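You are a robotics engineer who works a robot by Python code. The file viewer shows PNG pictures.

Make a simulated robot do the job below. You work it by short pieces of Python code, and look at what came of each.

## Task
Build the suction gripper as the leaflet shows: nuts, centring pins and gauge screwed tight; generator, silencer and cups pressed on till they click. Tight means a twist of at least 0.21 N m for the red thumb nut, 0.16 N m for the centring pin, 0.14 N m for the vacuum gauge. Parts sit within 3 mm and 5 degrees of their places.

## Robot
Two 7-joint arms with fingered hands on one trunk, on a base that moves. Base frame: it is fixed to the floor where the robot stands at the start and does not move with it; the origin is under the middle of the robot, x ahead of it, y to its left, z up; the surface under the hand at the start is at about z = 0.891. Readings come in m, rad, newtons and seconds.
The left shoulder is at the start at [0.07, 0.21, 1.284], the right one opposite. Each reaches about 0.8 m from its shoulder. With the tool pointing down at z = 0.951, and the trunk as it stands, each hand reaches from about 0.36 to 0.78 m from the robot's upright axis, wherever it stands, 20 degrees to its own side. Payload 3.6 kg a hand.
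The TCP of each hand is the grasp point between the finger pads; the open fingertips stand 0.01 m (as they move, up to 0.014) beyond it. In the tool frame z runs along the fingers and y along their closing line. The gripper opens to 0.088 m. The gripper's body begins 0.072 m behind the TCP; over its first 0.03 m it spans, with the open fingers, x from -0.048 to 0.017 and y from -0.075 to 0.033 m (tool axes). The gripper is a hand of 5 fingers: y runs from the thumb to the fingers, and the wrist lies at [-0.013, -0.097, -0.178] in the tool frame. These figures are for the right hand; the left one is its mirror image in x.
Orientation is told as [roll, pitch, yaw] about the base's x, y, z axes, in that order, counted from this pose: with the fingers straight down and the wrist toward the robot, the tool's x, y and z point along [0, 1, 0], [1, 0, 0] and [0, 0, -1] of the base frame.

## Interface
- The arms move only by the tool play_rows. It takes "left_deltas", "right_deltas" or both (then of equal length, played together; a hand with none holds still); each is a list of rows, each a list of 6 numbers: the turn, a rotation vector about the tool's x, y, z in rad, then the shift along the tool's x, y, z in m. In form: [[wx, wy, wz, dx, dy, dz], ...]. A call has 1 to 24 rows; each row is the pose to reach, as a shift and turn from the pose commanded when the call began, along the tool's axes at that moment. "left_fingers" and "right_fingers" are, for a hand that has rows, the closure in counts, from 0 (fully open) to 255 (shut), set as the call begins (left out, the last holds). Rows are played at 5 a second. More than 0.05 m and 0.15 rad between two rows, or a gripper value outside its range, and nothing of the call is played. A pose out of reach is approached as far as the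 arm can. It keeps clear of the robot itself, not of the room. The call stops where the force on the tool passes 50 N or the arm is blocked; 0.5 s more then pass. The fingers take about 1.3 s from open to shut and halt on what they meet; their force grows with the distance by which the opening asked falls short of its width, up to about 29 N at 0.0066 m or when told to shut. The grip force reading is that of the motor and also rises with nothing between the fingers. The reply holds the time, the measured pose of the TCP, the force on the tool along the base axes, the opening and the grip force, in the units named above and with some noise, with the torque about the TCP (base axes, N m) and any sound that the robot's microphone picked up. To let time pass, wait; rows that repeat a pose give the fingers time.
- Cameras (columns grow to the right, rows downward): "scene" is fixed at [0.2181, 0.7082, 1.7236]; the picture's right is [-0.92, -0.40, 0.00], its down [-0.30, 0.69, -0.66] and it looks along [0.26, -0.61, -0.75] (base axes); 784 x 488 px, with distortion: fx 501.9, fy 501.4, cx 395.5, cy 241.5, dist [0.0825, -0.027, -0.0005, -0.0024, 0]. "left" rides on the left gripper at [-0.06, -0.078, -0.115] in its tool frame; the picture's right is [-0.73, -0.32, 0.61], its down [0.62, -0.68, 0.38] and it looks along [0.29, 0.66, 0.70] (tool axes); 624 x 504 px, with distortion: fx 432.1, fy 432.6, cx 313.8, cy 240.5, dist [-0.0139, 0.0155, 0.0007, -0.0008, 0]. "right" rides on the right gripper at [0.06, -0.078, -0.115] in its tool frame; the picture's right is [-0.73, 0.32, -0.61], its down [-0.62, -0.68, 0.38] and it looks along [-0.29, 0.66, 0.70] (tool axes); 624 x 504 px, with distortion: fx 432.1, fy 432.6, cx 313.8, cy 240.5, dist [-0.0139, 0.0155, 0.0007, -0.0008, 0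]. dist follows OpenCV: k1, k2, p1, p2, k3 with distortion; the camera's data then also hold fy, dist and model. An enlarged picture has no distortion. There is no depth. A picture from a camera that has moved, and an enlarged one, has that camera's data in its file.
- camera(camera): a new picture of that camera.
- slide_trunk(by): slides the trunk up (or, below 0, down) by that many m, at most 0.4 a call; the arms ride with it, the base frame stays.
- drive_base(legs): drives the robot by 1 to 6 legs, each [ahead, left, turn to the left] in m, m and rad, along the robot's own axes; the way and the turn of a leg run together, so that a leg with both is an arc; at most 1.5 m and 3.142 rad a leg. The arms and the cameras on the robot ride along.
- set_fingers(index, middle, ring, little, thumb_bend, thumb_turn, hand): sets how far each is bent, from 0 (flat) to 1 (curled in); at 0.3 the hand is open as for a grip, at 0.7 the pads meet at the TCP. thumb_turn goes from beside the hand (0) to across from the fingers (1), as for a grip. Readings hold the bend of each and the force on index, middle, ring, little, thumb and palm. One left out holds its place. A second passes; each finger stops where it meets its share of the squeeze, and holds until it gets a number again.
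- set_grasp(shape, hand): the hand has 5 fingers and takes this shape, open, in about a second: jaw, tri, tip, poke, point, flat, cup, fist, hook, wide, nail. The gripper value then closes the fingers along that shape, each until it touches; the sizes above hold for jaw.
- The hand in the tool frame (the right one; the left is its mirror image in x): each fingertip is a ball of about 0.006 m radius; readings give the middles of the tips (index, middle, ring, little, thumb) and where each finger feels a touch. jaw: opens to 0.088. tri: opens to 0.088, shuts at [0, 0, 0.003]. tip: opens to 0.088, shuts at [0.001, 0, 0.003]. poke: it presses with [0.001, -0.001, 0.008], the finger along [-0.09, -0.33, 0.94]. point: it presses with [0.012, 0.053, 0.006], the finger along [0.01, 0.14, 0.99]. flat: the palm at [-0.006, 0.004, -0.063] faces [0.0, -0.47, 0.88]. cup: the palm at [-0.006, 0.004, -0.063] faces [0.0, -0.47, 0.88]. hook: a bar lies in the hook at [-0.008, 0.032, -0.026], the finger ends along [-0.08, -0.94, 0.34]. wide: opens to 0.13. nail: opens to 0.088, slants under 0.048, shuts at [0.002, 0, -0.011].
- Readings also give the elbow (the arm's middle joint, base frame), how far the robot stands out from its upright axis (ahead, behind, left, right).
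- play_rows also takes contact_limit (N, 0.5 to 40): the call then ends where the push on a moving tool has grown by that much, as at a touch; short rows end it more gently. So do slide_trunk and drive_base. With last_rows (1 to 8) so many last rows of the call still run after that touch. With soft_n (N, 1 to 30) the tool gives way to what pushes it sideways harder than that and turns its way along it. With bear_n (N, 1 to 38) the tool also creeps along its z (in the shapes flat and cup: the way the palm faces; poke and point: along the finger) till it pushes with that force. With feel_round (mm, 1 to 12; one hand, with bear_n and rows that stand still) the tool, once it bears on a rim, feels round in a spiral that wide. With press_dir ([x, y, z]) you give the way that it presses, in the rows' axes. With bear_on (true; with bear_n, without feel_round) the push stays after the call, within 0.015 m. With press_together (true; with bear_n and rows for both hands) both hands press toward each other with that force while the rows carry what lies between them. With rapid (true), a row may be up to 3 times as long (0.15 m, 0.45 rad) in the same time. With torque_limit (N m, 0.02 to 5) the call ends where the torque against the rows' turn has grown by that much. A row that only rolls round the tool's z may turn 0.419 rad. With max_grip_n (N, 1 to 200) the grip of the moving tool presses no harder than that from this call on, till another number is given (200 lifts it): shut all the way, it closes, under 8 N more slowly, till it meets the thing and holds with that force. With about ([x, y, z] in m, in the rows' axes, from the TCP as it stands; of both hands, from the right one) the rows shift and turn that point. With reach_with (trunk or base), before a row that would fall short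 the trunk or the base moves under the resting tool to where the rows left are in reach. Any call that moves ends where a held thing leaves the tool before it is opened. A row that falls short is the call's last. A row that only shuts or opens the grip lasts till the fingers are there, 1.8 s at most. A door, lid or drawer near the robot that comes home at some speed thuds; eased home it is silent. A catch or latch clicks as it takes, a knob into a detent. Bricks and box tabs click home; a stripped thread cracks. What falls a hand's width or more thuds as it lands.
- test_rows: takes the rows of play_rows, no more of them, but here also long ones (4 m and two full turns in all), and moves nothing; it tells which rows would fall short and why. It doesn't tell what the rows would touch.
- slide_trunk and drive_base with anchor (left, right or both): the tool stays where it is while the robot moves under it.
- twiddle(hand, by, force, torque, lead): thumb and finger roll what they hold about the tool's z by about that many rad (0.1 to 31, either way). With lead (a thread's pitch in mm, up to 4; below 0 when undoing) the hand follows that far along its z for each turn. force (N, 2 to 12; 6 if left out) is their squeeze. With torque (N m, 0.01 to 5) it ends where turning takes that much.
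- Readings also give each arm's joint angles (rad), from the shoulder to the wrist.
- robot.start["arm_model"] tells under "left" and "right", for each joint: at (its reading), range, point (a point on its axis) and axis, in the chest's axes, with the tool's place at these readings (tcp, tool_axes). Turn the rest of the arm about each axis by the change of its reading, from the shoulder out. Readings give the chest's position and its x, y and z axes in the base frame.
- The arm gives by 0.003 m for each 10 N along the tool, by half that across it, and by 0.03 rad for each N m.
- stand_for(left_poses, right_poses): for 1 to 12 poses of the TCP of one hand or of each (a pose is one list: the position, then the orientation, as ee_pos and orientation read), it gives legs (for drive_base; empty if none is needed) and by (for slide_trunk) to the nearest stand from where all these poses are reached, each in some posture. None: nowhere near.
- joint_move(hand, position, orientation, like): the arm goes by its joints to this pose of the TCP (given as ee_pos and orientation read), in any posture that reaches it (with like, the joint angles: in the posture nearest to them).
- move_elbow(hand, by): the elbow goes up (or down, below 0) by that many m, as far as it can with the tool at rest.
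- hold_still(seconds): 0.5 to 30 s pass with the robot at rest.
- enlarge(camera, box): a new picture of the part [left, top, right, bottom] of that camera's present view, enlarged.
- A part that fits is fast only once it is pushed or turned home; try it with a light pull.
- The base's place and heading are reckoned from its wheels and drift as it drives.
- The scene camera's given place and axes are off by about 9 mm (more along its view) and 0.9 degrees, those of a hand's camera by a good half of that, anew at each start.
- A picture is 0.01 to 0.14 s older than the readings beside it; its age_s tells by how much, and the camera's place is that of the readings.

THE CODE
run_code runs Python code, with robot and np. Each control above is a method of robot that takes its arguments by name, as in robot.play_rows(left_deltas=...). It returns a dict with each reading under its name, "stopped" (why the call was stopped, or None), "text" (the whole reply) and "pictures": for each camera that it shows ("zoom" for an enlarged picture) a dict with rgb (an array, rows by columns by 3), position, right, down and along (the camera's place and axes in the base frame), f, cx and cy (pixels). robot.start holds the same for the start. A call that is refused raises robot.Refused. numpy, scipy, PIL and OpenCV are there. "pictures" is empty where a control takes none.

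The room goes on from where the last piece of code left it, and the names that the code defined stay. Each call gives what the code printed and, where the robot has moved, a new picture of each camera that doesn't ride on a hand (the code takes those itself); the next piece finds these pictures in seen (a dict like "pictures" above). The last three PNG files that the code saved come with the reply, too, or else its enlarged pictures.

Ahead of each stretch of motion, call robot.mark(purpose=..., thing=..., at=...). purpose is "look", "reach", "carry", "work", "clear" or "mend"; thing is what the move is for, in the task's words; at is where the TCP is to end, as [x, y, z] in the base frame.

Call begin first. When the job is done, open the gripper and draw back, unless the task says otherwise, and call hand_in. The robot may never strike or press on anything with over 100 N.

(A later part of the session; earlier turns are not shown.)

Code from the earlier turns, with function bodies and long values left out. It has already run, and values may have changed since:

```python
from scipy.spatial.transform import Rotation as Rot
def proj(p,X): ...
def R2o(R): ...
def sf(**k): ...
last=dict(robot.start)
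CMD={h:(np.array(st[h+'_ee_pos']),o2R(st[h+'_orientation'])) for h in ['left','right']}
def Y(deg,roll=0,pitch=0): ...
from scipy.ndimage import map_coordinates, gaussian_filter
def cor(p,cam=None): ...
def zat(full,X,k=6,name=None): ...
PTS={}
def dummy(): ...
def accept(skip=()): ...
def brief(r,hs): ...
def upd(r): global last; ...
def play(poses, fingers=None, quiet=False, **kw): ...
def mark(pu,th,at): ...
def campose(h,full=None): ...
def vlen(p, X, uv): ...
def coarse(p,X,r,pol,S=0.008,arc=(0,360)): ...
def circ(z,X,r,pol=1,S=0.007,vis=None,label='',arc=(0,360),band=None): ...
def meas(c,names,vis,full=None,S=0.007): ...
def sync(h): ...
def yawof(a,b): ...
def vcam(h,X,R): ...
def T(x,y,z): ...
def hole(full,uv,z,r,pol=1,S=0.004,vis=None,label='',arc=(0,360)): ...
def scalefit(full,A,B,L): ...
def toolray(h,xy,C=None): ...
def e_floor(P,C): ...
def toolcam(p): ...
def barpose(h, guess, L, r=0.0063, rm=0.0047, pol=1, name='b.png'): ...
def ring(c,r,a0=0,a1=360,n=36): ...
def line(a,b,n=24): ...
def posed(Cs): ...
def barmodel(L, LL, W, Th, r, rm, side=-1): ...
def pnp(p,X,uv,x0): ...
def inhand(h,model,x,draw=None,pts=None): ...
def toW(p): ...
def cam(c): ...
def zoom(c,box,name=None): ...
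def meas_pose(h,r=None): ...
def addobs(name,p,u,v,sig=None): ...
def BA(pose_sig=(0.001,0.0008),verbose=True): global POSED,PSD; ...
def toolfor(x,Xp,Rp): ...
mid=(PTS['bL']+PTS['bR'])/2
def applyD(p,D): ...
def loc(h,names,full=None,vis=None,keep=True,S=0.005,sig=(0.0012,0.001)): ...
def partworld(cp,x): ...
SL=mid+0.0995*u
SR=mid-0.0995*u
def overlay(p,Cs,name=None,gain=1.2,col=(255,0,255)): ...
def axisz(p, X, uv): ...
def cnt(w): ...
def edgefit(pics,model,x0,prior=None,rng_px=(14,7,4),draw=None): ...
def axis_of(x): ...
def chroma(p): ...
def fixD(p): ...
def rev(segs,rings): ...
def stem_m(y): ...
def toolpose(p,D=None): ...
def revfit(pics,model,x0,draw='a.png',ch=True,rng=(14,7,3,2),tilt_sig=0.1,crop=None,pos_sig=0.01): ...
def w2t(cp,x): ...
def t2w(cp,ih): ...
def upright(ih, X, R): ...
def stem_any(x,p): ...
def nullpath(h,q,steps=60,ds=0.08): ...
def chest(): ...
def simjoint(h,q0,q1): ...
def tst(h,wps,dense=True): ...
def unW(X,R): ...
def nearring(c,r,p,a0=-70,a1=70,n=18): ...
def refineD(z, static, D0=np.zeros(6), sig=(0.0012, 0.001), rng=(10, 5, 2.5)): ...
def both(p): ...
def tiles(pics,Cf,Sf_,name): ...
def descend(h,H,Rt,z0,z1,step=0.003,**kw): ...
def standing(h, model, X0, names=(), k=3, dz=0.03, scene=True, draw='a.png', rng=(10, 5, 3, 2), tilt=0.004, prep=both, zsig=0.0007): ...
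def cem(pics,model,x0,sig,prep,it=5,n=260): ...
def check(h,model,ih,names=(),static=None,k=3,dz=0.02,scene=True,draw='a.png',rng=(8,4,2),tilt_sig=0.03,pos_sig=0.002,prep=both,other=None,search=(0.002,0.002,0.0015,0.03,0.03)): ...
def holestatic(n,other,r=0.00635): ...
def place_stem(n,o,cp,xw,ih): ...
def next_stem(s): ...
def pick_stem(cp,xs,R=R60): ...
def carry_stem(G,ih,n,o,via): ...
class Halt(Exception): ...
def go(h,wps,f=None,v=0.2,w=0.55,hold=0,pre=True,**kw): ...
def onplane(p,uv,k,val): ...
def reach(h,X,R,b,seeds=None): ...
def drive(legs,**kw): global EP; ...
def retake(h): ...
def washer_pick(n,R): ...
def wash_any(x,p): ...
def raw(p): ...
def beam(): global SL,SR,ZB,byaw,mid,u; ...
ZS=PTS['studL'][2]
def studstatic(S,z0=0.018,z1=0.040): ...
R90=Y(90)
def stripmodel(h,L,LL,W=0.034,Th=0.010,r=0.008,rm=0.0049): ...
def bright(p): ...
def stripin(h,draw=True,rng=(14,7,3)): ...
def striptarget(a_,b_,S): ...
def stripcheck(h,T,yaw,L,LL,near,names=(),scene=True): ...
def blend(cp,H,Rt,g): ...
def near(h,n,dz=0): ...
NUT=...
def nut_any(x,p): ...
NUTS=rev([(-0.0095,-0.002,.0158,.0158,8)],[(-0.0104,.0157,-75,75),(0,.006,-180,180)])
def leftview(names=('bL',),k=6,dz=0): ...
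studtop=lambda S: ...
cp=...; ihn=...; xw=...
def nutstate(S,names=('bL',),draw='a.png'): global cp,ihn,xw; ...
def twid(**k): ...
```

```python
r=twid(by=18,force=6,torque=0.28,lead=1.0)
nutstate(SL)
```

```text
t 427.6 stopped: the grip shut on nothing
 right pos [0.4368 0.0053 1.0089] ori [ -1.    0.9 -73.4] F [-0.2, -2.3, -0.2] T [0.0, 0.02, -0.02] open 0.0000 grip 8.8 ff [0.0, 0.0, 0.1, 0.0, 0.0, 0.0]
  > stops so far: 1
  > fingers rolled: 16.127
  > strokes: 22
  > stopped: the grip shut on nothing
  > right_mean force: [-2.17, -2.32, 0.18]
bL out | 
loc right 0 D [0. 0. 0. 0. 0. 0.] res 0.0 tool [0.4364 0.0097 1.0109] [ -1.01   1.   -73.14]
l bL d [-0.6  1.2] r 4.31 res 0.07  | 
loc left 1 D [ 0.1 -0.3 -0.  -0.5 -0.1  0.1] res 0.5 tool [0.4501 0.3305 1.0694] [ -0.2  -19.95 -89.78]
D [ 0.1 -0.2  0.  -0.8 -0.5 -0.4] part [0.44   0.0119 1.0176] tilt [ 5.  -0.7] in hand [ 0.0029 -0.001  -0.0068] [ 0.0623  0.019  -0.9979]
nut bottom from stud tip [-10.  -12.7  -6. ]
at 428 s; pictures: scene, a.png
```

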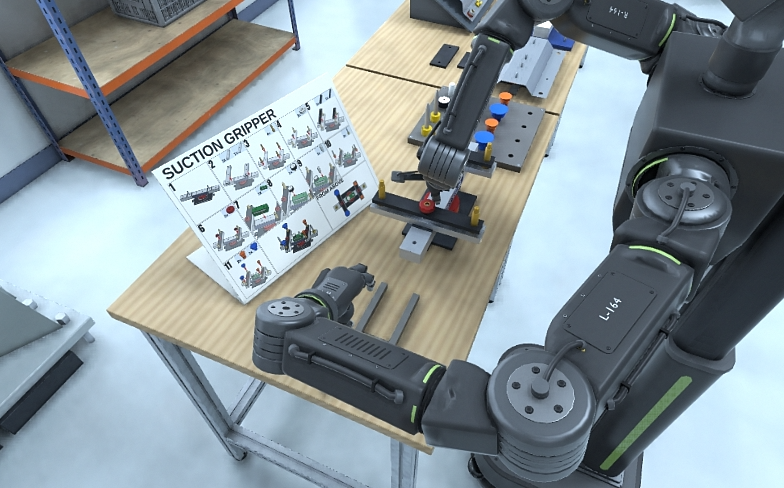

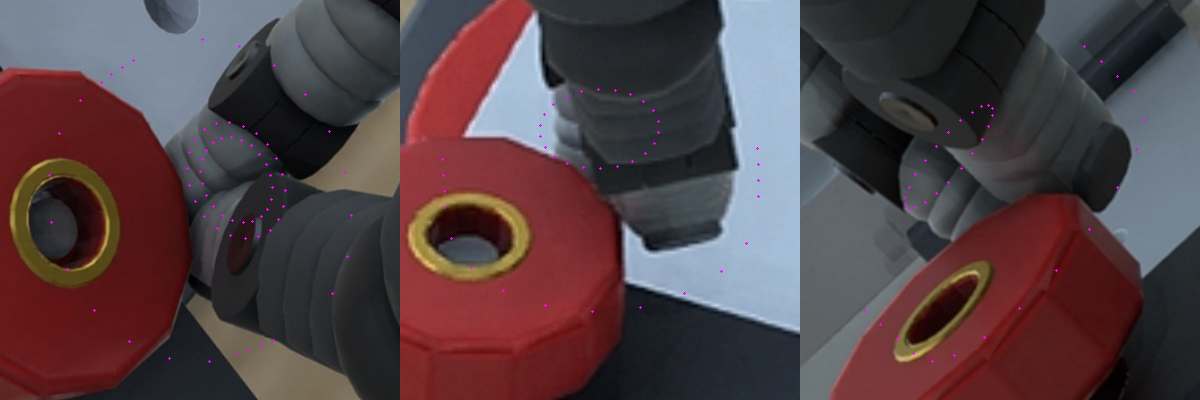

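```python
print(last['right_joint angles'],last['right_elbow'],last['right_fingertips'],last['right_shape'])
Sf=cam('scene'); z=zat(Sf,mid+[0,0.03,0.04],4,'b.png')
Lf=cam('left'); _,DL=loc('left',['bL'],Lf,keep=False); zl=applyD(cor(zat(Lf,SL+[0,0,0.04],6,'c.png')),DL)
pics=[cor(zat(Sf,SL+[0,0,0.04],6)),zl]; P=[both(p) for p in pics]; P[0]['sc']=1.3
x0=np.r_[SL[:2],1.012,0,0]; xn=edgefit(P,NUTS,x0,prior=lambda x:np.r_[(x[:2]-x0[:2])/0.0005,x[3:]/0.01],rng_px=(14,7,3,2)); print(xn); tiles(pics,lambda p:NUTS(xn,p),lambda p:[],'a.png')
```

```text
[2.042, -0.297, -2.299, 1.557, 1.972, -1.401, 2.801] [0.3398, -0.1253, 1.3791] [[0.0017, 0.0028, 0.0024], [-0.0073, -0.0019, -0.0494], [-0.0203, -0.0048, -0.0556], [-0.0305, -0.0051, -0.0597], [-0.0038, -0.0011, -0.0006]] tip
l bL d [-0.6  1.2] r 4.31 res 0.07  | 
loc left 1 D [ 0.1 -0.3 -0.  -0.5 -0.1  0.1] res 0.5 tool [0.4501 0.3305 1.0694] [ -0.2  -19.95 -89.78]
[ 0.4485  0.025   1.011   0.0003 -0.003 ]
at 428 s; pictures: b.png, c.png, a.png
```

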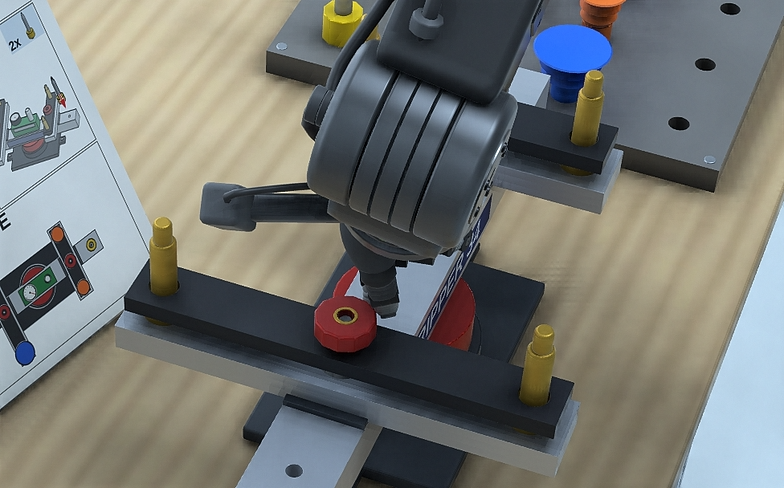

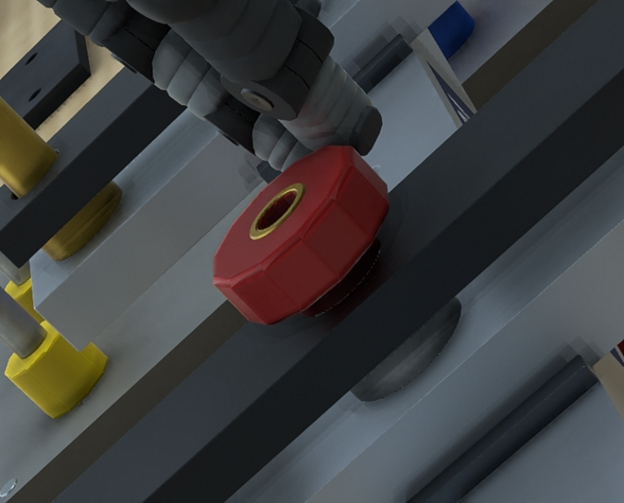

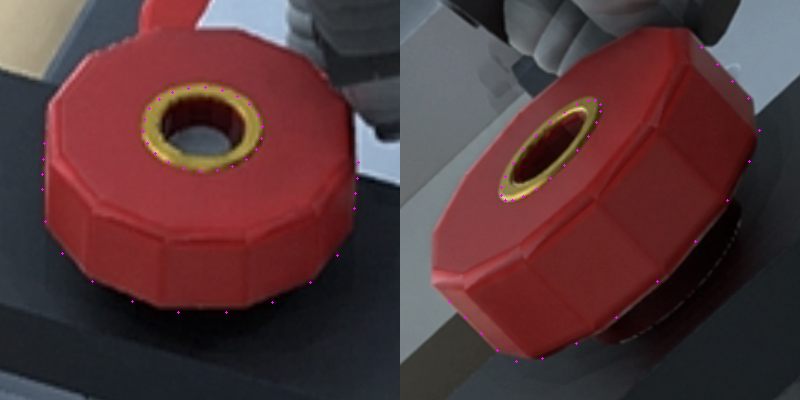

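```python
NL=np.r_[SL[:2],1.011]
t0,R0_=sync('right'); mark('mend','red thumb nut',NL)
wps=[(t0+[-0.002,-0.003,0.012],R0_),(t0+[0,0,0.055],Y(-60)),([0.445,0.015,1.075],Y(10)),([NL[0],NL[1],1.06],Y(100))]
print(tst('right',wps))
go('right',wps,v=0.12,w=0.65,f=cnt(0.02)); print(last['right_joint angles'])
upd(robot.set_grasp(shape='tri',hand='right'))
sync('right'); go('right',[(NL+[0,0,0.018],Y(100))],f=cnt(0.044),v=0.08,hold=2)
def nutloc(N,names=('bL',),draw='a.png'):
    # the tool's place from the seated nut's outline
    full=cam('right'); z=cor(zat(full,N,3.5)); Cs=NUT(np.r_[N,0,0],z); D=refineD(dict(zat(full,N,3.5)),lambda p:Cs,rng=(14,7,3,2)); cp=toolpose(full,D)
    if draw: tiles([applyD(z,D)],lambda p:Cs,lambda p:[],draw)
    print('D',(D*1e3).round(1),'nut in tool',cp[1].T@(N-cp[0])); return cp
cp=nutloc(NL)
```

```text
every row is in reach
t 435.2 stopped: None
 right pos [0.4504 0.0235 1.0568] ori [ 0.1  0.3 99.8] F [0.6, 0.2, -0.1] T [0.04, 0.03, -0.01] open 0.0186 grip 0.1 ff [0.1, 0.0, 0.0, 0.0, 0.0, 0.0]
  > right joints allow a turn about the tool's z of: [0.349, -1.047]
  > stops so far: 1
[1.731, 0.408, -1.861, 1.71, 2.087, -0.782, -0.681]
t 437.7 stopped: None
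 right pos [0.4479 0.0206 1.0273] ori [ -0.2  -0.3 100.2] F [0.4, -0.8, 0.7] T [0.0, 0.0, -0.02] open 0.0420 grip 0.1 ff [0.0, 0.0, 0.0, 0.0, 0.0, 0.0]
  > right joints allow a turn about the tool's z of: [0.349, -1.222]
  > stops so far: 1
  > right_mean force: [0.18, 0.28, -0.06]
D [-0.3 -0.1 -0.  -0.9  1.3 -0.5] nut in tool [-0.0002  0.      0.0164]
at 438 s; pictures: scene, a.png
```

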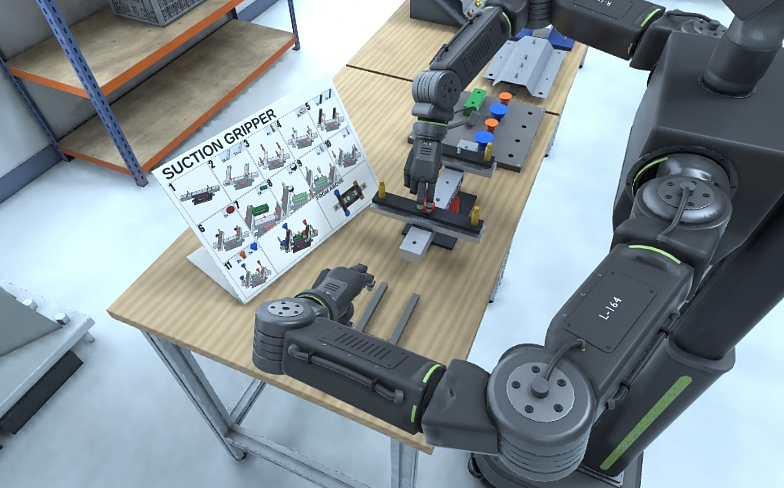

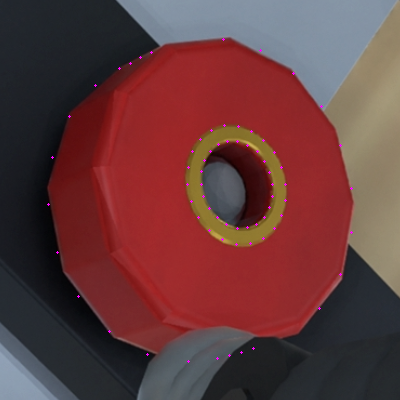

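```python
def polyangle(X,R_,nside,z0,z1,cams=('right',),k=3.5,D=None):
    # angle (deg, modulo a side) of an upright prism's corners, from its silhouette
    per=360/nside; angs=np.arange(0,per,0.5); sc=np.zeros(len(angs))
    for c in cams:
        z=cor(zat(cam(c),X,k if c=='right' else 6)); im=gaussian_filter(chroma(z)['rgb'].astype(float),(1.2,1.2,0)); G=np.sqrt(np.sqrt((np.array(np.gradient(im,axis=(0,1)))**2).sum((0,3))))
        e=z['position']-X; az=np.degrees(np.arctan2(e[1],e[0])); best=[]
        pm=z['f']/np.linalg.norm(e)/1000
        for a in angs:
            P=[]
            for zz,lo,hi in [(z0,-80,80),(z1,100,260)]:
                t=np.arange(lo,hi,2.0)+az; rr=R_*np.cos(np.radians(per/2))/np.cos(np.radians((t-a)%per-per/2))
                P.append(np.c_[X[0]+rr*np.cos(np.radians(t)),X[1]+rr*np.sin(np.radians(t)),np.full(len(t),X[2]+zz)])
            s=0
            for Q in P:
                uv=proj(z,Q); sh=np.array([(i,j) for i in np.arange(-1.5,1.51,0.15) for j in np.arange(-1.5,1.51,0.15)])*pm; U=uv[None]+sh[:,None]
                s+=map_coordinates(G,[U[...,1],U[...,0]],order=1,mode='nearest').mean(1).max()
            best.append(s)
        sc+=np.array(best)
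    w=np.exp((sc-sc.max())/(0.12*np.ptp(sc))); return float(np.degrees(np.angle((w*np.exp(1j*np.radians(angs)*nside)).sum()))/nside%per)
def nutang(N): return round(polyangle(N,0.016,12,-0.0103,-0.0012),1)
def tz(n=3):
    v=[last['right_wrist_torque'][2]]
    for i in range(n-1): v.append(upd(robot.hold_still(seconds=0.5))['right_wrist_torque'][2])
    return round(float(np.mean(v)),3)
CMD['right']=cp; G=NL+[0,0,-0.0030]-cp[1]@[0,0.0003,0]; R100=Y(100)
go('right',[(G,R100)],v=0.05,quiet=True)
mark('work','red thumb nut',G)
play({'right':[CMD['right']]*4},fingers={'right':255},max_grip_n=18); print(last['right_fingertips'],nutang(NL))
def turn(deg,lim,step=2.0,c=np.zeros(3)):
    t0,R0_=CMD['right']; n=max(1,int(round(abs(deg)/step))); P=[]
    for i in range(1,n+1):
        Rz=Rot.from_euler('z',-deg*i/n,degrees=True).as_matrix(); C=t0+R0_@c; P.append((C+Rz@(t0-C),Rz@R0_))
    return play({'right':P},torque_limit=lim)
r=turn(12,0.26); print(last['right_fingertips'],nutang(NL))
```

```text
t 441.6 stopped: None
 right pos [0.4469 0.0216 1.0111] ori [ 0.4 -0.3 99.6] F [-1.5, 0.6, -0.3] T [-0.02, 0.02, 0.01] open 0.0230 grip 12.3 ff [5.4, 7.6, 0.0, 0.0, 11.8, 0.1]
  > right joints allow a turn about the tool's z of: [0.349, -1.222]
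  > stops so far: 1
  > right_mean force: [-0.35, 0.25, 0.0]
  > right_touch: [[0.006, 0.0141, 0.0027], [-0.0062, 0.0161, 0.0045], -, -, [0.0002, -0.0162, 0.0025]]
[[0.0073, 0.018, 0.0027], [-0.0072, 0.0174, 0.0039], [-0.0203, -0.0059, -0.053], [-0.0301, -0.0071, -0.0577], [0.0009, -0.0193, 0.0032]] 7.2
t 443.3 stopped: None
 right pos [0.4452 0.0217 1.0098] ori [ 0.5 -0.2 87.9] F [-4.1, 0.7, 0.3] T [0.04, -0.01, 0.11] open 0.0220 grip 17.7 ff [7.4, 10.0, 0.1, 0.1, 15.7, 0.0]
  > right joints allow a turn about the tool's z of: [0.0, -1.396]
  > stops so far: 1
  > right_touch: [[0.0067, 0.0128, 0.0033], [-0.0072, 0.0148, 0.0035], -, -, [-0.0023, -0.0153, 0.0022]]
[[0.0083, 0.0163, 0.0032], [-0.0072, 0.0174, 0.0039], [-0.0215, -0.0041, -0.0554], [-0.0304, -0.0048, -0.059], [-0.003, -0.0188, 0.002]] 6.2
at 443 s; pictures: scene, 830_zoom.png, 833_zoom.png
```

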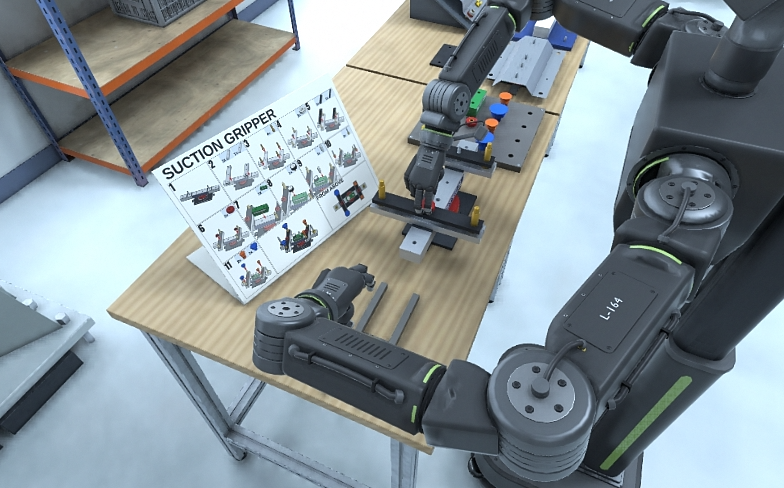

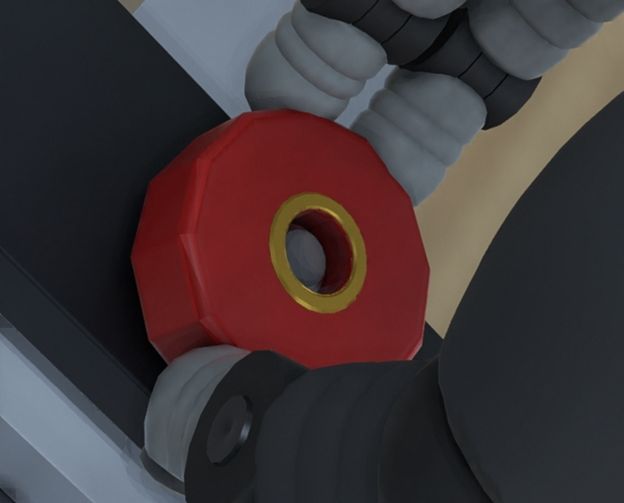

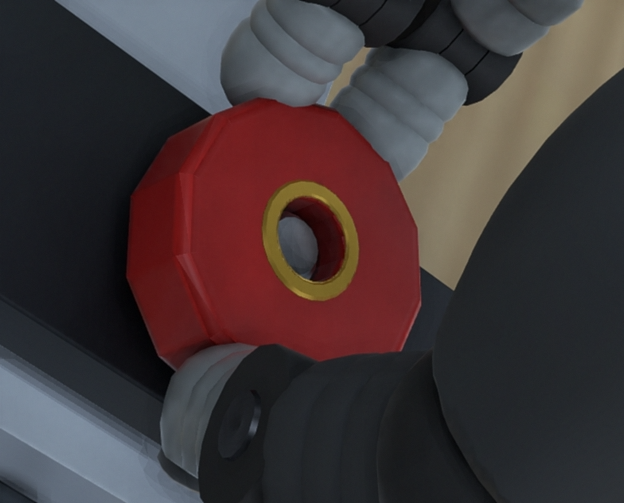

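```python
def nuttorque(N):
    X,R=meas_pose('right'); F=np.array(last['right_ft_force']); return last['right_wrist_torque'][2]-np.cross(N-campose('right')[0],F)[2]
for i in range(3):
    r=turn(4,0.2,step=1.4,c=np.array([0,-0.016,0])); T=nuttorque(NL); print('   T on nut %.3f'%T,'angle',nutang(NL),last['right_fingertips'][0],last['right_fingertips'][1],last['right_fingertips'][4])
    if T>0.25 or r['stopped'] or last['right_fingertips'][4][0]<-0.007: break
zat(cam('right'),NL,3,'a.png')
```

```text
t 444.5 stopped: None
 right pos [0.4457 0.0219 1.0101] ori [ 0.5 -0.1 84.1] F [-7.3, 1.5, 0.5] T [0.03, -0.02, 0.28] open 0.0218 grip 17.4 ff [7.8, 10.7, 0.2, 0.0, 14.9, 0.0]
  > right joints allow a turn about the tool's z of: [0.0, -1.396]
  > stops so far: 1
  > right_touch: [[0.0079, 0.013, 0.0025], [-0.0073, 0.0158, 0.0043], -, -, [-0.0018, -0.0156, 0.0014]]
   T on nut 0.289 angle 5.7 [0.0083, 0.0163, 0.0032] [-0.0069, 0.0188, 0.004] [-0.0021, -0.0188, 0.0015]
at 444 s; pictures: scene, a.png
```

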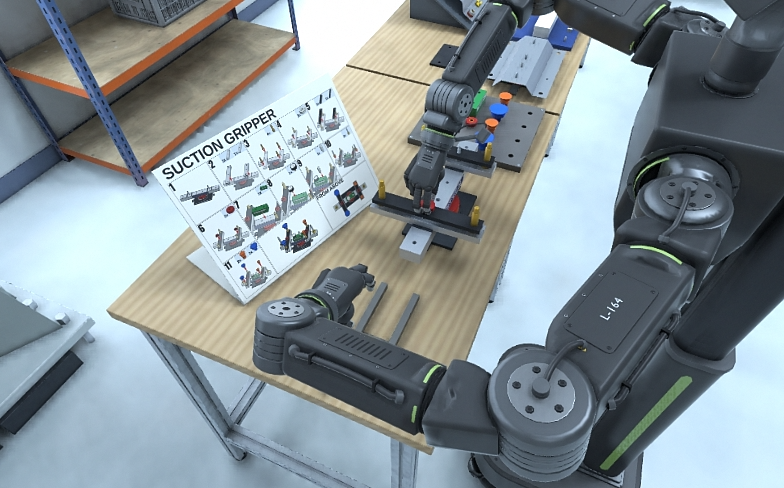

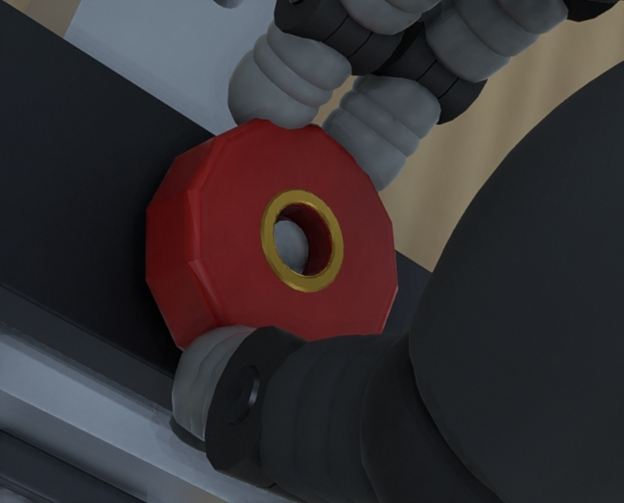

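```python
def avgT(N,n=4):
    v=[]
    for i in range(n): r=upd(robot.hold_still(seconds=0.5)); v.append(round(nuttorque(N),3))
    print('torque',[float(a) for a in v],'mean %.3f'%np.mean(v),'F',r['right_mean force']); return np.mean(v)
avgT(NL); print(nutang(NL)); dummy()
```

```text
torque [0.298, 0.316, 0.289, 0.318] mean 0.305 F [-6.67, 1.22, -0.04]
5.6
at 446 s; pictures: scene, d.png
```

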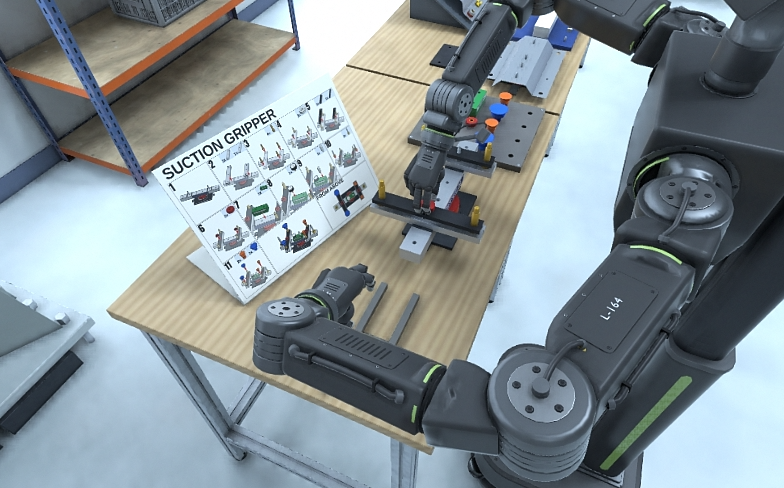

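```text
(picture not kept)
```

```python
t0,R0_=CMD['right']; mark('clear','red thumb nut',t0+[0,0,0.06])
play({'right':[CMD['right']]*3},fingers={'right':cnt(0.046)},quiet=True); print(nutang(NL))
N2=PTS['nut2']; mark('reach','red thumb nut',N2)
sync('right'); t0,R0_=CMD['right']
go('right',[(t0+[0,0,0.045],R0_),([0.452,-0.1,1.07],Y(78)),([0.46,-0.25,1.068],Y(62)),(N2+[0,0.01,0.085],Y(50))],v=0.22)
upd(robot.set_grasp(shape='tip',hand='right')); 
a=polyangle(N2,0.016,12,-0.0103,-0.0012,cams=('right',)); print('corners',a)
yw=a+15+30*round((45-a-15)/30); print(yw); Rn=Y(yw)
sync('right'); go('right',[(N2+[0,0,0.03],Rn)],f=cnt(0.046),v=0.1,hold=2)
cp=nutloc(N2); print(nutang(N2))
```

```text
7.3
t 453.7 stopped: None
 right pos [ 0.477  -0.4084  1.0002] ori [-0.4 -0.3 48.6] F [-0.6, 0.0, 0.2] T [0.0, -0.02, 0.0] open 0.0460 grip 0.1 ff [0.0, 0.0, 0.0, 0.0, 0.0, 0.1]
  > right joints allow a turn about the tool's z of: [2.269, -1.222]
  > stops so far: 1
corners 19.8807407023478
34.8807407023478
t 456.9 stopped: None
 right pos [ 0.4832 -0.418   0.9462] ori [ 0.4 -0.2 34.5] F [-0.1, 1.1, 0.4] T [-0.02, 0.02, 0.01] open 0.0476 grip 0.0 ff [0.0, 0.1, 0.0, 0.1, 0.1, 0.0]
  > right joints allow a turn about the tool's z of: [0.0, -1.396]
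  > stops so far: 1
  > right_mean force: [0.09, -0.65, -0.16]
D [ 0.6  0.1  0.2  0.4 -1.4  0. ] nut in tool [0.0005 0.0007 0.031 ]
19.6
at 457 s; pictures: scene, a.png
```

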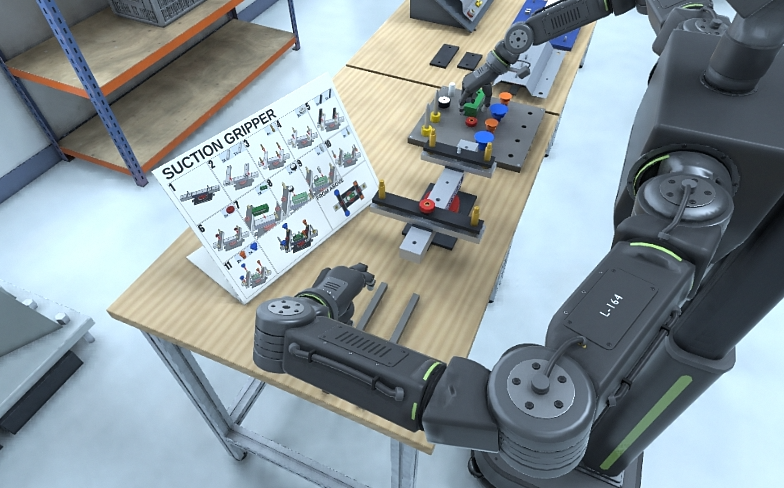

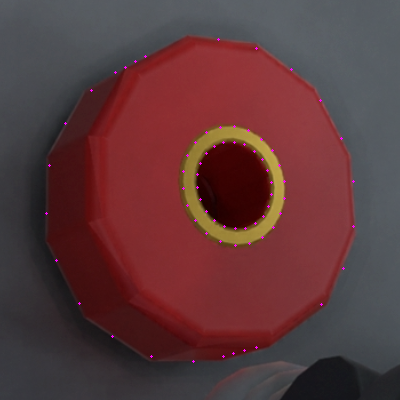

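```python
CMD['right']=cp; G=np.r_[N2[:2],0.9123]-Rn@[0.0008,0,0]
r=go('right',[(G,Rn)],f=cnt(0.042),v=0.05,contact_limit=4,quiet=True); assert not r['stopped']
cp=near('right','nut2'); e=cp[1].T@(N2-cp[0]); print('nut in tool',e)
CMD['right']=cp; G=cp[0]+cp[1]@(0.55*(e-[0.0008,0,-0.0025]))
play({'right':[(G,cp[1])]*6},fingers={'right':255},max_grip_n=7)
mark('carry','red thumb nut',SR+[0,0,0.06])
ihn=(np.array([0.001,-0.0006,-0.0035]),np.array([0.01,0.01,-1.]))
H,Rt=upright(ihn,np.r_[SR[:2],ZS+0.016+0.004],R90)
go('right',[(G+[0,0,0.04],Rn),([0.47,-0.33,1.03],Y(55)),([0.45,-0.23,1.06],Y(84)),(H+[0,-0.002,0.025],Rt),(H,Rt)],v=0.16,hold=2); print(last['right_joint angles'])
cp,xw,ihn,pics=check('right',nut_any,ihn,names=['bSmall','bBig'],k=3,dz=-0.008,search=(0.001,0.001,0.001,0.03,0.03),tilt_sig=0.05,pos_sig=0.001,rng=(6,3,2),other=leftview(dz=-0.008)); print(xw[:3]-0.016*axis_of(xw)-np.r_[SR[:2],ZS])
```

```text
r nut2 d [-2.4  0.1] r 4.34 res 0.02  | 
loc right 1 D [ 0.1  0.3 -0.1  1.6 -0.6  0.1] res 1.6 tool [ 0.4875 -0.4128  0.9104] [-0.08  0.03 34.8 ]
nut in tool [ 0.002  -0.0013 -0.005 ]
t 460.6 stopped: None
 right pos [ 0.4837 -0.4172  0.9111] ori [-0.1  0.1 34.6] F [0.2, -0.2, -0.5] T [0.01, 0.01, -0.01] open 0.0251 grip 7.1 ff [6.6, 0.0, 0.0, 0.0, 6.5, 0.1]
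  > right joints allow a turn about the tool's z of: [0.0, -1.396]
  > stops so far: 1
  > right_mean force: [-0.11, -0.17, 0.04]
  > right_touch: [[0.0001, 0.0151, 0.0029], -, -, -, [0.0003, -0.0161, 0.0031]]
t 464.7 stopped: None
 right pos [ 0.4492 -0.1804  1.0249] ori [ 0.8 -0.7 89.8] F [0.5, 0.2, -0.4] T [0.01, 0.04, -0.01] open 0.0260 grip 6.9 ff [6.7, 0.0, 0.0, 0.0, 6.7, 0.1]
  > right joints allow a turn about the tool's z of: [0.524, -1.571]
  > stops so far: 1
  > right_mean force: [-0.01, -0.28, -0.45]
  > right_touch: [[-0.0004, 0.0156, 0.003], -, -, -, [-0.0004, -0.0154, 0.0025]]
[1.724, 0.995, -1.969, 1.908, 2.114, -0.831, -0.949]
r bSmall d [0.1 0. ] r 3.69 res 0.01  | r bBig d [0.1 0. ] r 5.24 res 0.03  | 
loc right 2 D [ 0. -0. -0. -0. -0. -0.] res 0.1 tool [ 0.4495 -0.1751  1.0247] [ 0.8  -0.71 89.95]
l bL d [0.3 1. ] r 4.33 res 0.08  | 
loc left 1 D [ 0.3  0.  -0.   0.  -0.5 -0. ] res 0.5 tool [0.4503 0.3314 1.07  ] [ -0.16 -19.96 -89.89]
D [ 0.1 -0.  -0.   0.1 -0.5 -0.2] part [ 0.4484 -0.1755  1.0294] tilt [-0.5  1.5] in hand [ 0.001  -0.0006 -0.0043] [ 0.0223  0.0394 -0.999 ]
[ 0.0004 -0.0015  0.0057]
at 465 s; pictures: scene, a.png
```

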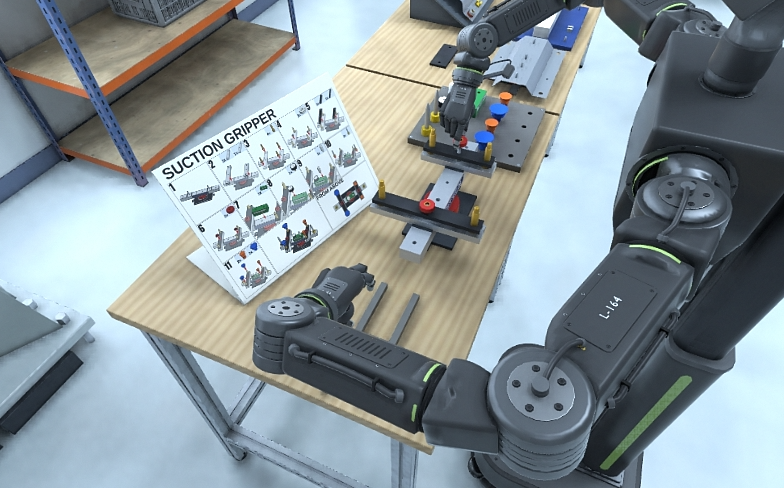

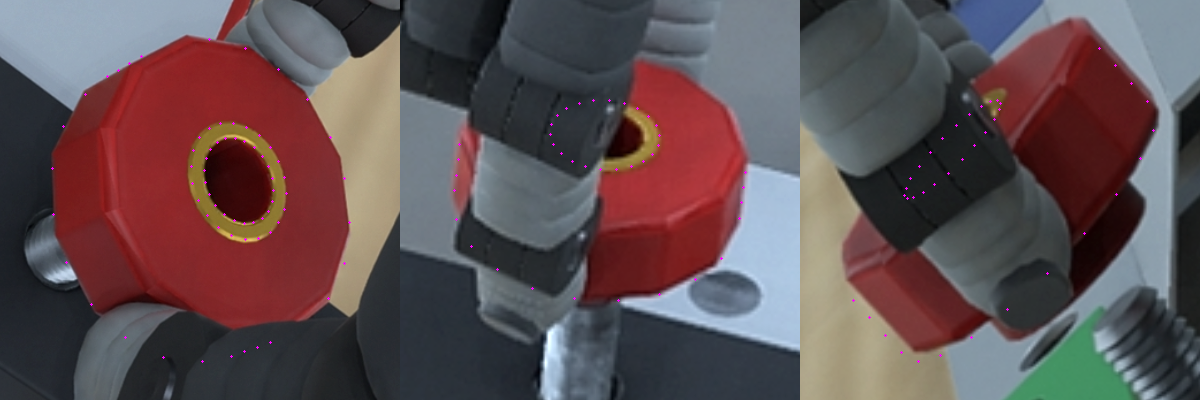

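```python
import inspect
print(cp, xw, ihn)
print(CMD['right'])
dummy()
```

```text
(array([ 0.4493, -0.1748,  1.0251]), array([[-0.9999,  0.0009, -0.014 ],
       [ 0.0007,  0.9999,  0.0124],
       [ 0.014 ,  0.0124, -0.9998]])) [ 0.4484 -0.1755  1.0294 -0.0083  0.027 ] (array([ 0.001 , -0.0006, -0.0043]), array([ 0.0223,  0.0394, -0.999 ]))
(array([ 0.4491, -0.1738,  1.0242]), array([[-0.9999,  0.0001, -0.01  ],
       [-0.0001,  0.9999,  0.01  ],
       [ 0.01  ,  0.01  , -0.9999]]))
at 465 s; pictures: d.png
```

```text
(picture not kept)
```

```python
dummy()
```

```text
at 465 s; pictures: d.png
```

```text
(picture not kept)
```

```python
dummy()
```

```text
at 465 s; pictures: d.png
```

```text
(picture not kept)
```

```python
CMD['right']=cp; H,Rt=blend(cp,*upright(ihn,np.r_[SR[:2],ZS+0.016],cp[1]),0.6)
mark('carry','red thumb nut',H+[0,0,-0.007])
r=descend('right',H,Rt,0.0057,-0.010,step=0.002,contact_limit=2.5)
nutstate(SR,names=('bSmall','bBig'))
```

```text
t 467.1 stopped: stopped in row 9 (right hand): the force on the tool changed by as much as was asked; the commanded pose now lies on the row's line, as far along as the tool got
 right pos [ 0.4493 -0.1774  1.0119] ori [ 1.  -1.  89.8] F [-1.3, 0.8, 0.4] T [-0.02, 0.02, -0.02] open 0.0270 grip 7.2 ff [7.5, 0.0, 0.0, 0.1, 6.8, 0.0]
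  > right joints allow a turn about the tool's z of: [0.524, -1.571]
  > stops so far: 1
  > stopped in row 9 (right hand): the force on the tool changed by as much as was asked; the commanded pose now lies on the row's line, as far along as the tool got
  > right_touch: [[0.0003, 0.0145, 0.0028], -, -, -, [-0.0006, -0.0162, 0.0014]]
r bSmall d [0.3 2.4] r 3.71 res 0.02  | r bBig d [0.4 3. ] r 5.30 res 0.03  | 
loc right 2 D [-0.5 -0.4 -0.1 -1.   1.3  0.2] res 1.3 tool [ 0.4493 -0.1738  1.012 ] [ 0.97 -1.03 89.98]
l bL d [0.3 1.1] r 4.34 res 0.05  | 
loc left 1 D [ 0.3  0.  -0.   0.  -0.5 -0.1] res 0.5 tool [0.4502 0.3317 1.0699] [ -0.16 -19.96 -89.89]
D [-0.4 -0.4 -0.1 -0.8  0.7  0.1] part [ 0.4478 -0.1744  1.0168] tilt [-1.3  1.3] in hand [ 0.0014 -0.001  -0.0044] [ 0.0391  0.0405 -0.9984]
nut bottom from stud tip [ 0.  -0.3 -6.9]
at 467 s; pictures: scene, a.png
```

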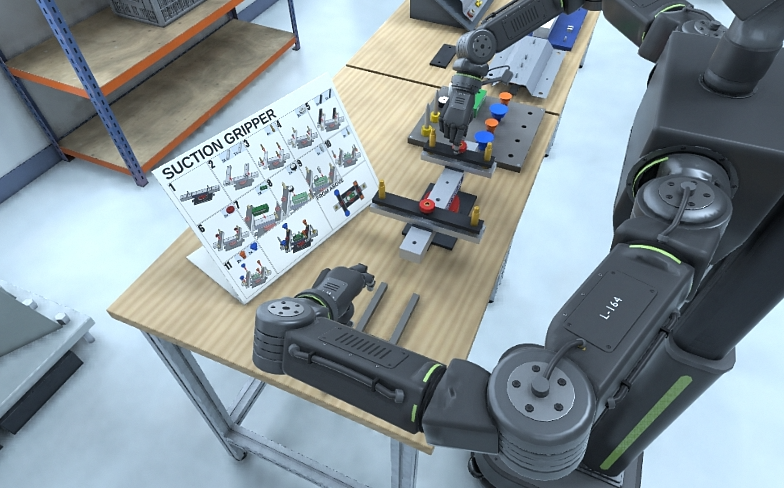

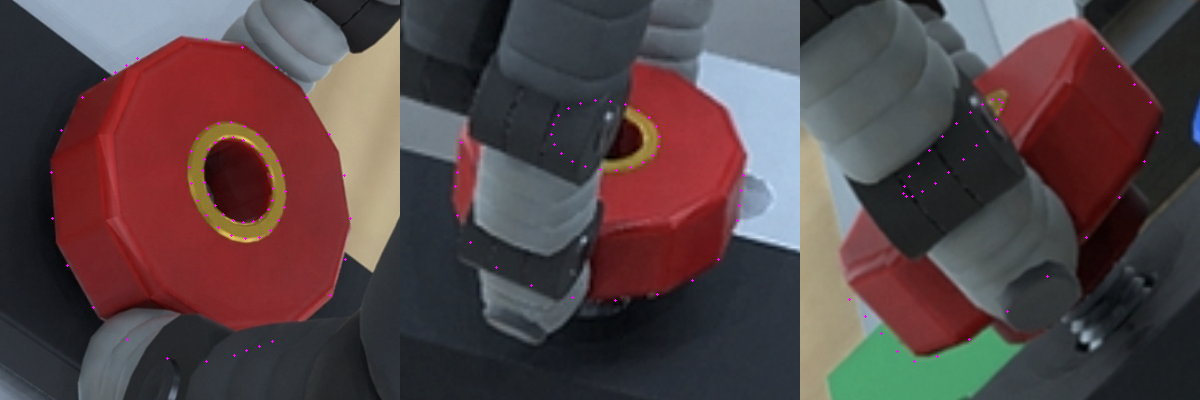

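```python
mark('work','red thumb nut',[SR[0],SR[1],1.006])
r=twid(by=10.0,force=6,torque=0.07,lead=1.8)
nutstate(SR,names=('bSmall','bBig'))
```

```text
t 499.2 stopped: None
 right pos [ 0.4481 -0.1777  1.0091] ori [ 1.  -1.  89.8] F [0.6, 1.0, -0.3] T [0.0, -0.01, -0.01] open 0.0303 grip 0.0 ff [0.0, 0.0, 0.0, 0.0, 0.1, 0.0]
  > stops so far: 1
  > fingers rolled: 9.983
  > strokes: 16
r bSmall d [-0.9  1.4] r 3.69 res 0.02  | r bBig d [-0.9  1.4] r 5.24 res 0.02  | 
loc right 2 D [-0.4  0.1 -0.   0.2  1.3 -0.1] res 1.3 tool [ 0.4495 -0.1735  1.0084] [ 0.97 -1.07 89.92]
l bL d [0.3 1.1] r 4.34 res 0.06  | 
loc left 1 D [ 0.3  0.  -0.   0.  -0.5 -0. ] res 0.5 tool [0.4503 0.3315 1.07  ] [ -0.16 -19.96 -89.89]
D [-0.4  0.2 -0.   0.5  1.  -0.3] part [ 0.4479 -0.1745  1.0141] tilt [-0.9  1.2] in hand [ 0.0016 -0.0011 -0.0053] [ 0.0331  0.0404 -0.9986]
nut bottom from stud tip [ 0.1 -0.4 -9.5]
at 499 s; pictures: scene, a.png
```

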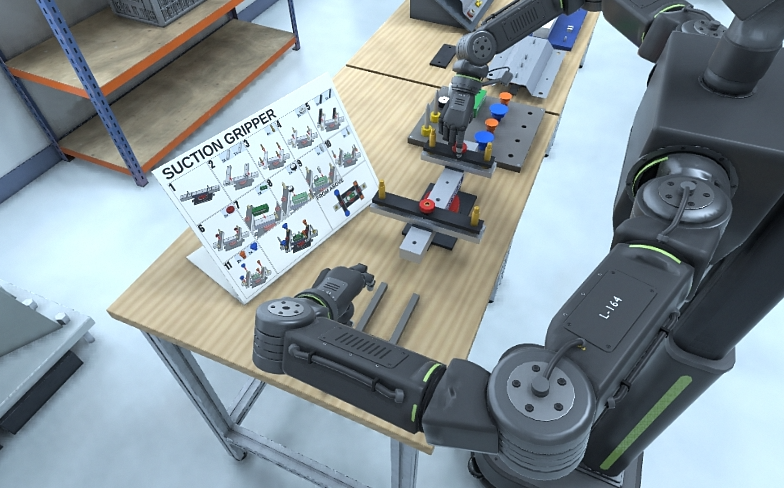

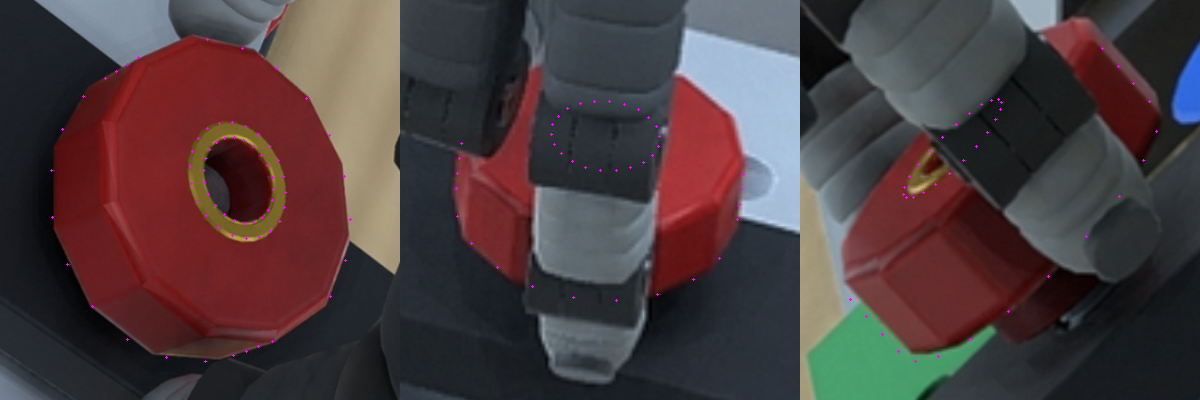

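```python
r=twid(by=14.0,force=6,torque=0.07,lead=1.6)
nutstate(SR,names=('bSmall','bBig'))
```

```text
t 529.8 stopped: the twist at the wrist rose to the torque asked for
 right pos [ 0.4486 -0.1777  1.0073] ori [ 1.  -1.  89.8] F [0.5, 0.8, -0.1] T [0.0, -0.01, 0.0] open 0.0336 grip 0.0 ff [0.1, 0.1, 0.0, 0.0, 0.0, 0.0]
  > stops so far: 1
  > fingers rolled: 9.669
  > strokes: 14
  > stopped: the twist at the wrist rose to the torque asked for
  > right_mean force: [-0.02, -1.53, 0.0]
r bSmall d [0.5 0. ] r 3.69 res 0.01  | r bBig d [0.7 0.2] r 5.26 res 0.03  | 
loc right 2 D [ 0.1 -0.2 -0.1 -0.4 -0.3  0. ] res 0.4 tool [ 0.4495 -0.1737  1.0066] [ 0.94 -1.09 89.89]
l bL d [0.3 0.9] r 4.33 res 0.06  | 
loc left 1 D [ 0.3  0.  -0.   0.  -0.5 -0.1] res 0.5 tool [0.4505 0.3314 1.0699] [ -0.17 -19.96 -89.9 ]
D [ 0.2 -0.2 -0.1 -0.1 -0.5  0.1] part [ 0.4478 -0.1746  1.0115] tilt [-0.5  0.7] in hand [ 0.0018 -0.0011 -0.0047] [ 0.0251  0.0319 -0.9992]
nut bottom from stud tip [ -0.1  -0.4 -12.2]
at 530 s; pictures: scene, a.png
```

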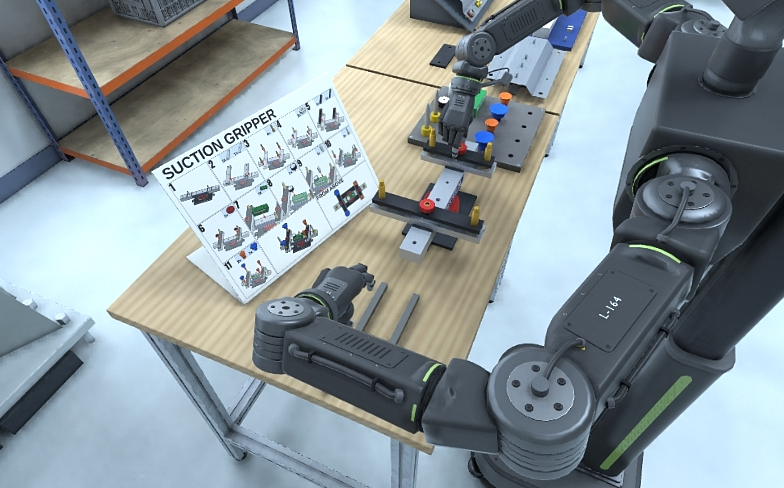

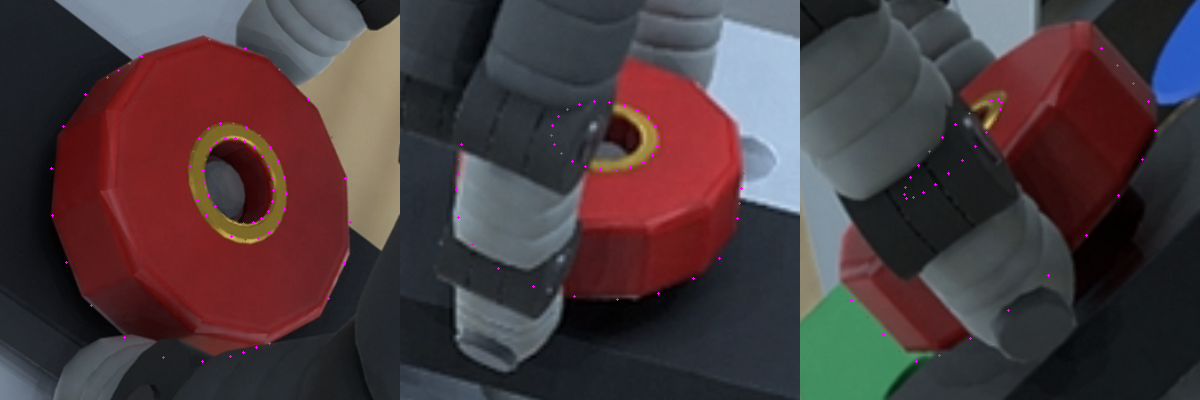

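```python
print(last['text'])
dummy()
```

```text
t: 529.8
left_ee_pos: [0.4492, 0.3271, 1.0685]
left_orientation: [-0.008, -0.348, -1.566]
left_ft_force: [0.2, 0.0, -0.2]
left_mean force: [0.23, -0.11, 0.1]
left_wrist_torque: [0.03, 0.03, -0.02]
left_opening: 0.0532
left_grasp_force: 0.1
left_shape: tri
left_bend: [0.46, 0.46, 0.95, 0.96, 0.46, 1.0]
left_finger forces: [0.1, 0.0, 0.0, 0.0, 0.1, 0.1]
left_fingertips: [[-0.0068, 0.0326, 0.0042], [0.0069, 0.0323, 0.0028], [0.0212, -0.0053, -0.0467], [0.0302, -0.0069, -0.0519], [-0.0001, -0.0324, 0.0034]]
left_joint angles: [1.422, 1.344, -1.583, 1.435, 2.566, -1.407, -1.651]
left_elbow: [0.1733, 0.4749, 1.2512]
right_ee_pos: [0.4486, -0.1777, 1.0073]
right_orientation: [0.018, -0.018, 1.567]
right_ft_force: [0.5, 0.8, -0.1]
right_mean force: [-0.02, -1.53, 0.0]
right_wrist_torque: [0.0, -0.01, 0.0]
right_opening: 0.0336
right_grasp_force: 0.0
right_shape: tip
right_bend: [0.53, 0.96, 0.97, 0.98, 0.55, 1.0]
right_finger forces: [0.1, 0.1, 0.0, 0.0, 0.0, 0.0]
right_fingertips: [[-0.001, 0.0231, 0.0028], [-0.0079, -0.0024, -0.0445], [-0.0212, -0.0053, -0.0494], [-0.0304, -0.0057, -0.0543], [0.0007, -0.0236, 0.0036]]
right_joint angles: [1.672, 0.984, -1.965, 1.888, 2.105, -0.803, -0.974]
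right_elbow: [0.2627, -0.4798, 1.2758]
trunk travel left (down, up): [-0.801, 0.139]
robot x, y, heading: [0.0026, -0.0287, -0.001]
stands out: [0.515, 0.267, 0.575, 0.523]
chest position: [0.0067, -0.0247, 1.2648]
chest axes: [[1.0, -0.001, -0.0026], [0.001, 1.0, -0.0006], [0.0026, 0.0006, 1.0]]
stops so far: 1
fingers rolled: 9.669
strokes: 14
stopped: the twist at the wrist rose to the torque asked for
at 530 s; pictures: d.png
```

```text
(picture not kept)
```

```python
N=np.r_[SR[:2],1.0113]
CMD['right']=cp
mark('reach','red thumb nut',[SR[0],SR[1],1.008])
Rg=Y(96)
go('right',[(np.r_[SR[:2],1.026],Rg)],v=0.06)
r=upd(robot.set_grasp(shape='tri',hand='right')); brief(r,['right'])
cp=nutloc(N,names=('bSmall','bBig')); print(cp[0],np.degrees(R2o(cp[1])))
```

```text
t 531.1 stopped: None
 right pos [ 0.446  -0.1784  1.0249] ori [-0.3 -0.2 96.1] F [-0.6, 0.3, 0.3] T [-0.01, -0.01, 0.0] open 0.0351 grip 0.1 ff [0.0, 0.0, 0.0, 0.0, 0.0, 0.0]
  > right joints allow a turn about the tool's z of: [3.491, -1.396]
  > stops so far: 1
t 532.0 stopped: None
 right pos [ 0.4458 -0.1783  1.025 ] ori [-0.3 -0.2 96.1] F [-0.3, 0.0, -0.7] T [0.01, -0.02, -0.03] open 0.0811 grip 0.0 ff [0.1, 0.0, 0.0, 0.1, 0.0, 0.0]
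  > stops so far: 1
D [ 0.  -0.2 -0.  -0.5 -0.5 -0.6] nut in tool [-0.0003  0.0005  0.0147]
[ 0.4477 -0.175   1.026 ] [-0.3684 -0.3034 96.1622]
at 532 s; pictures: scene, a.png
```

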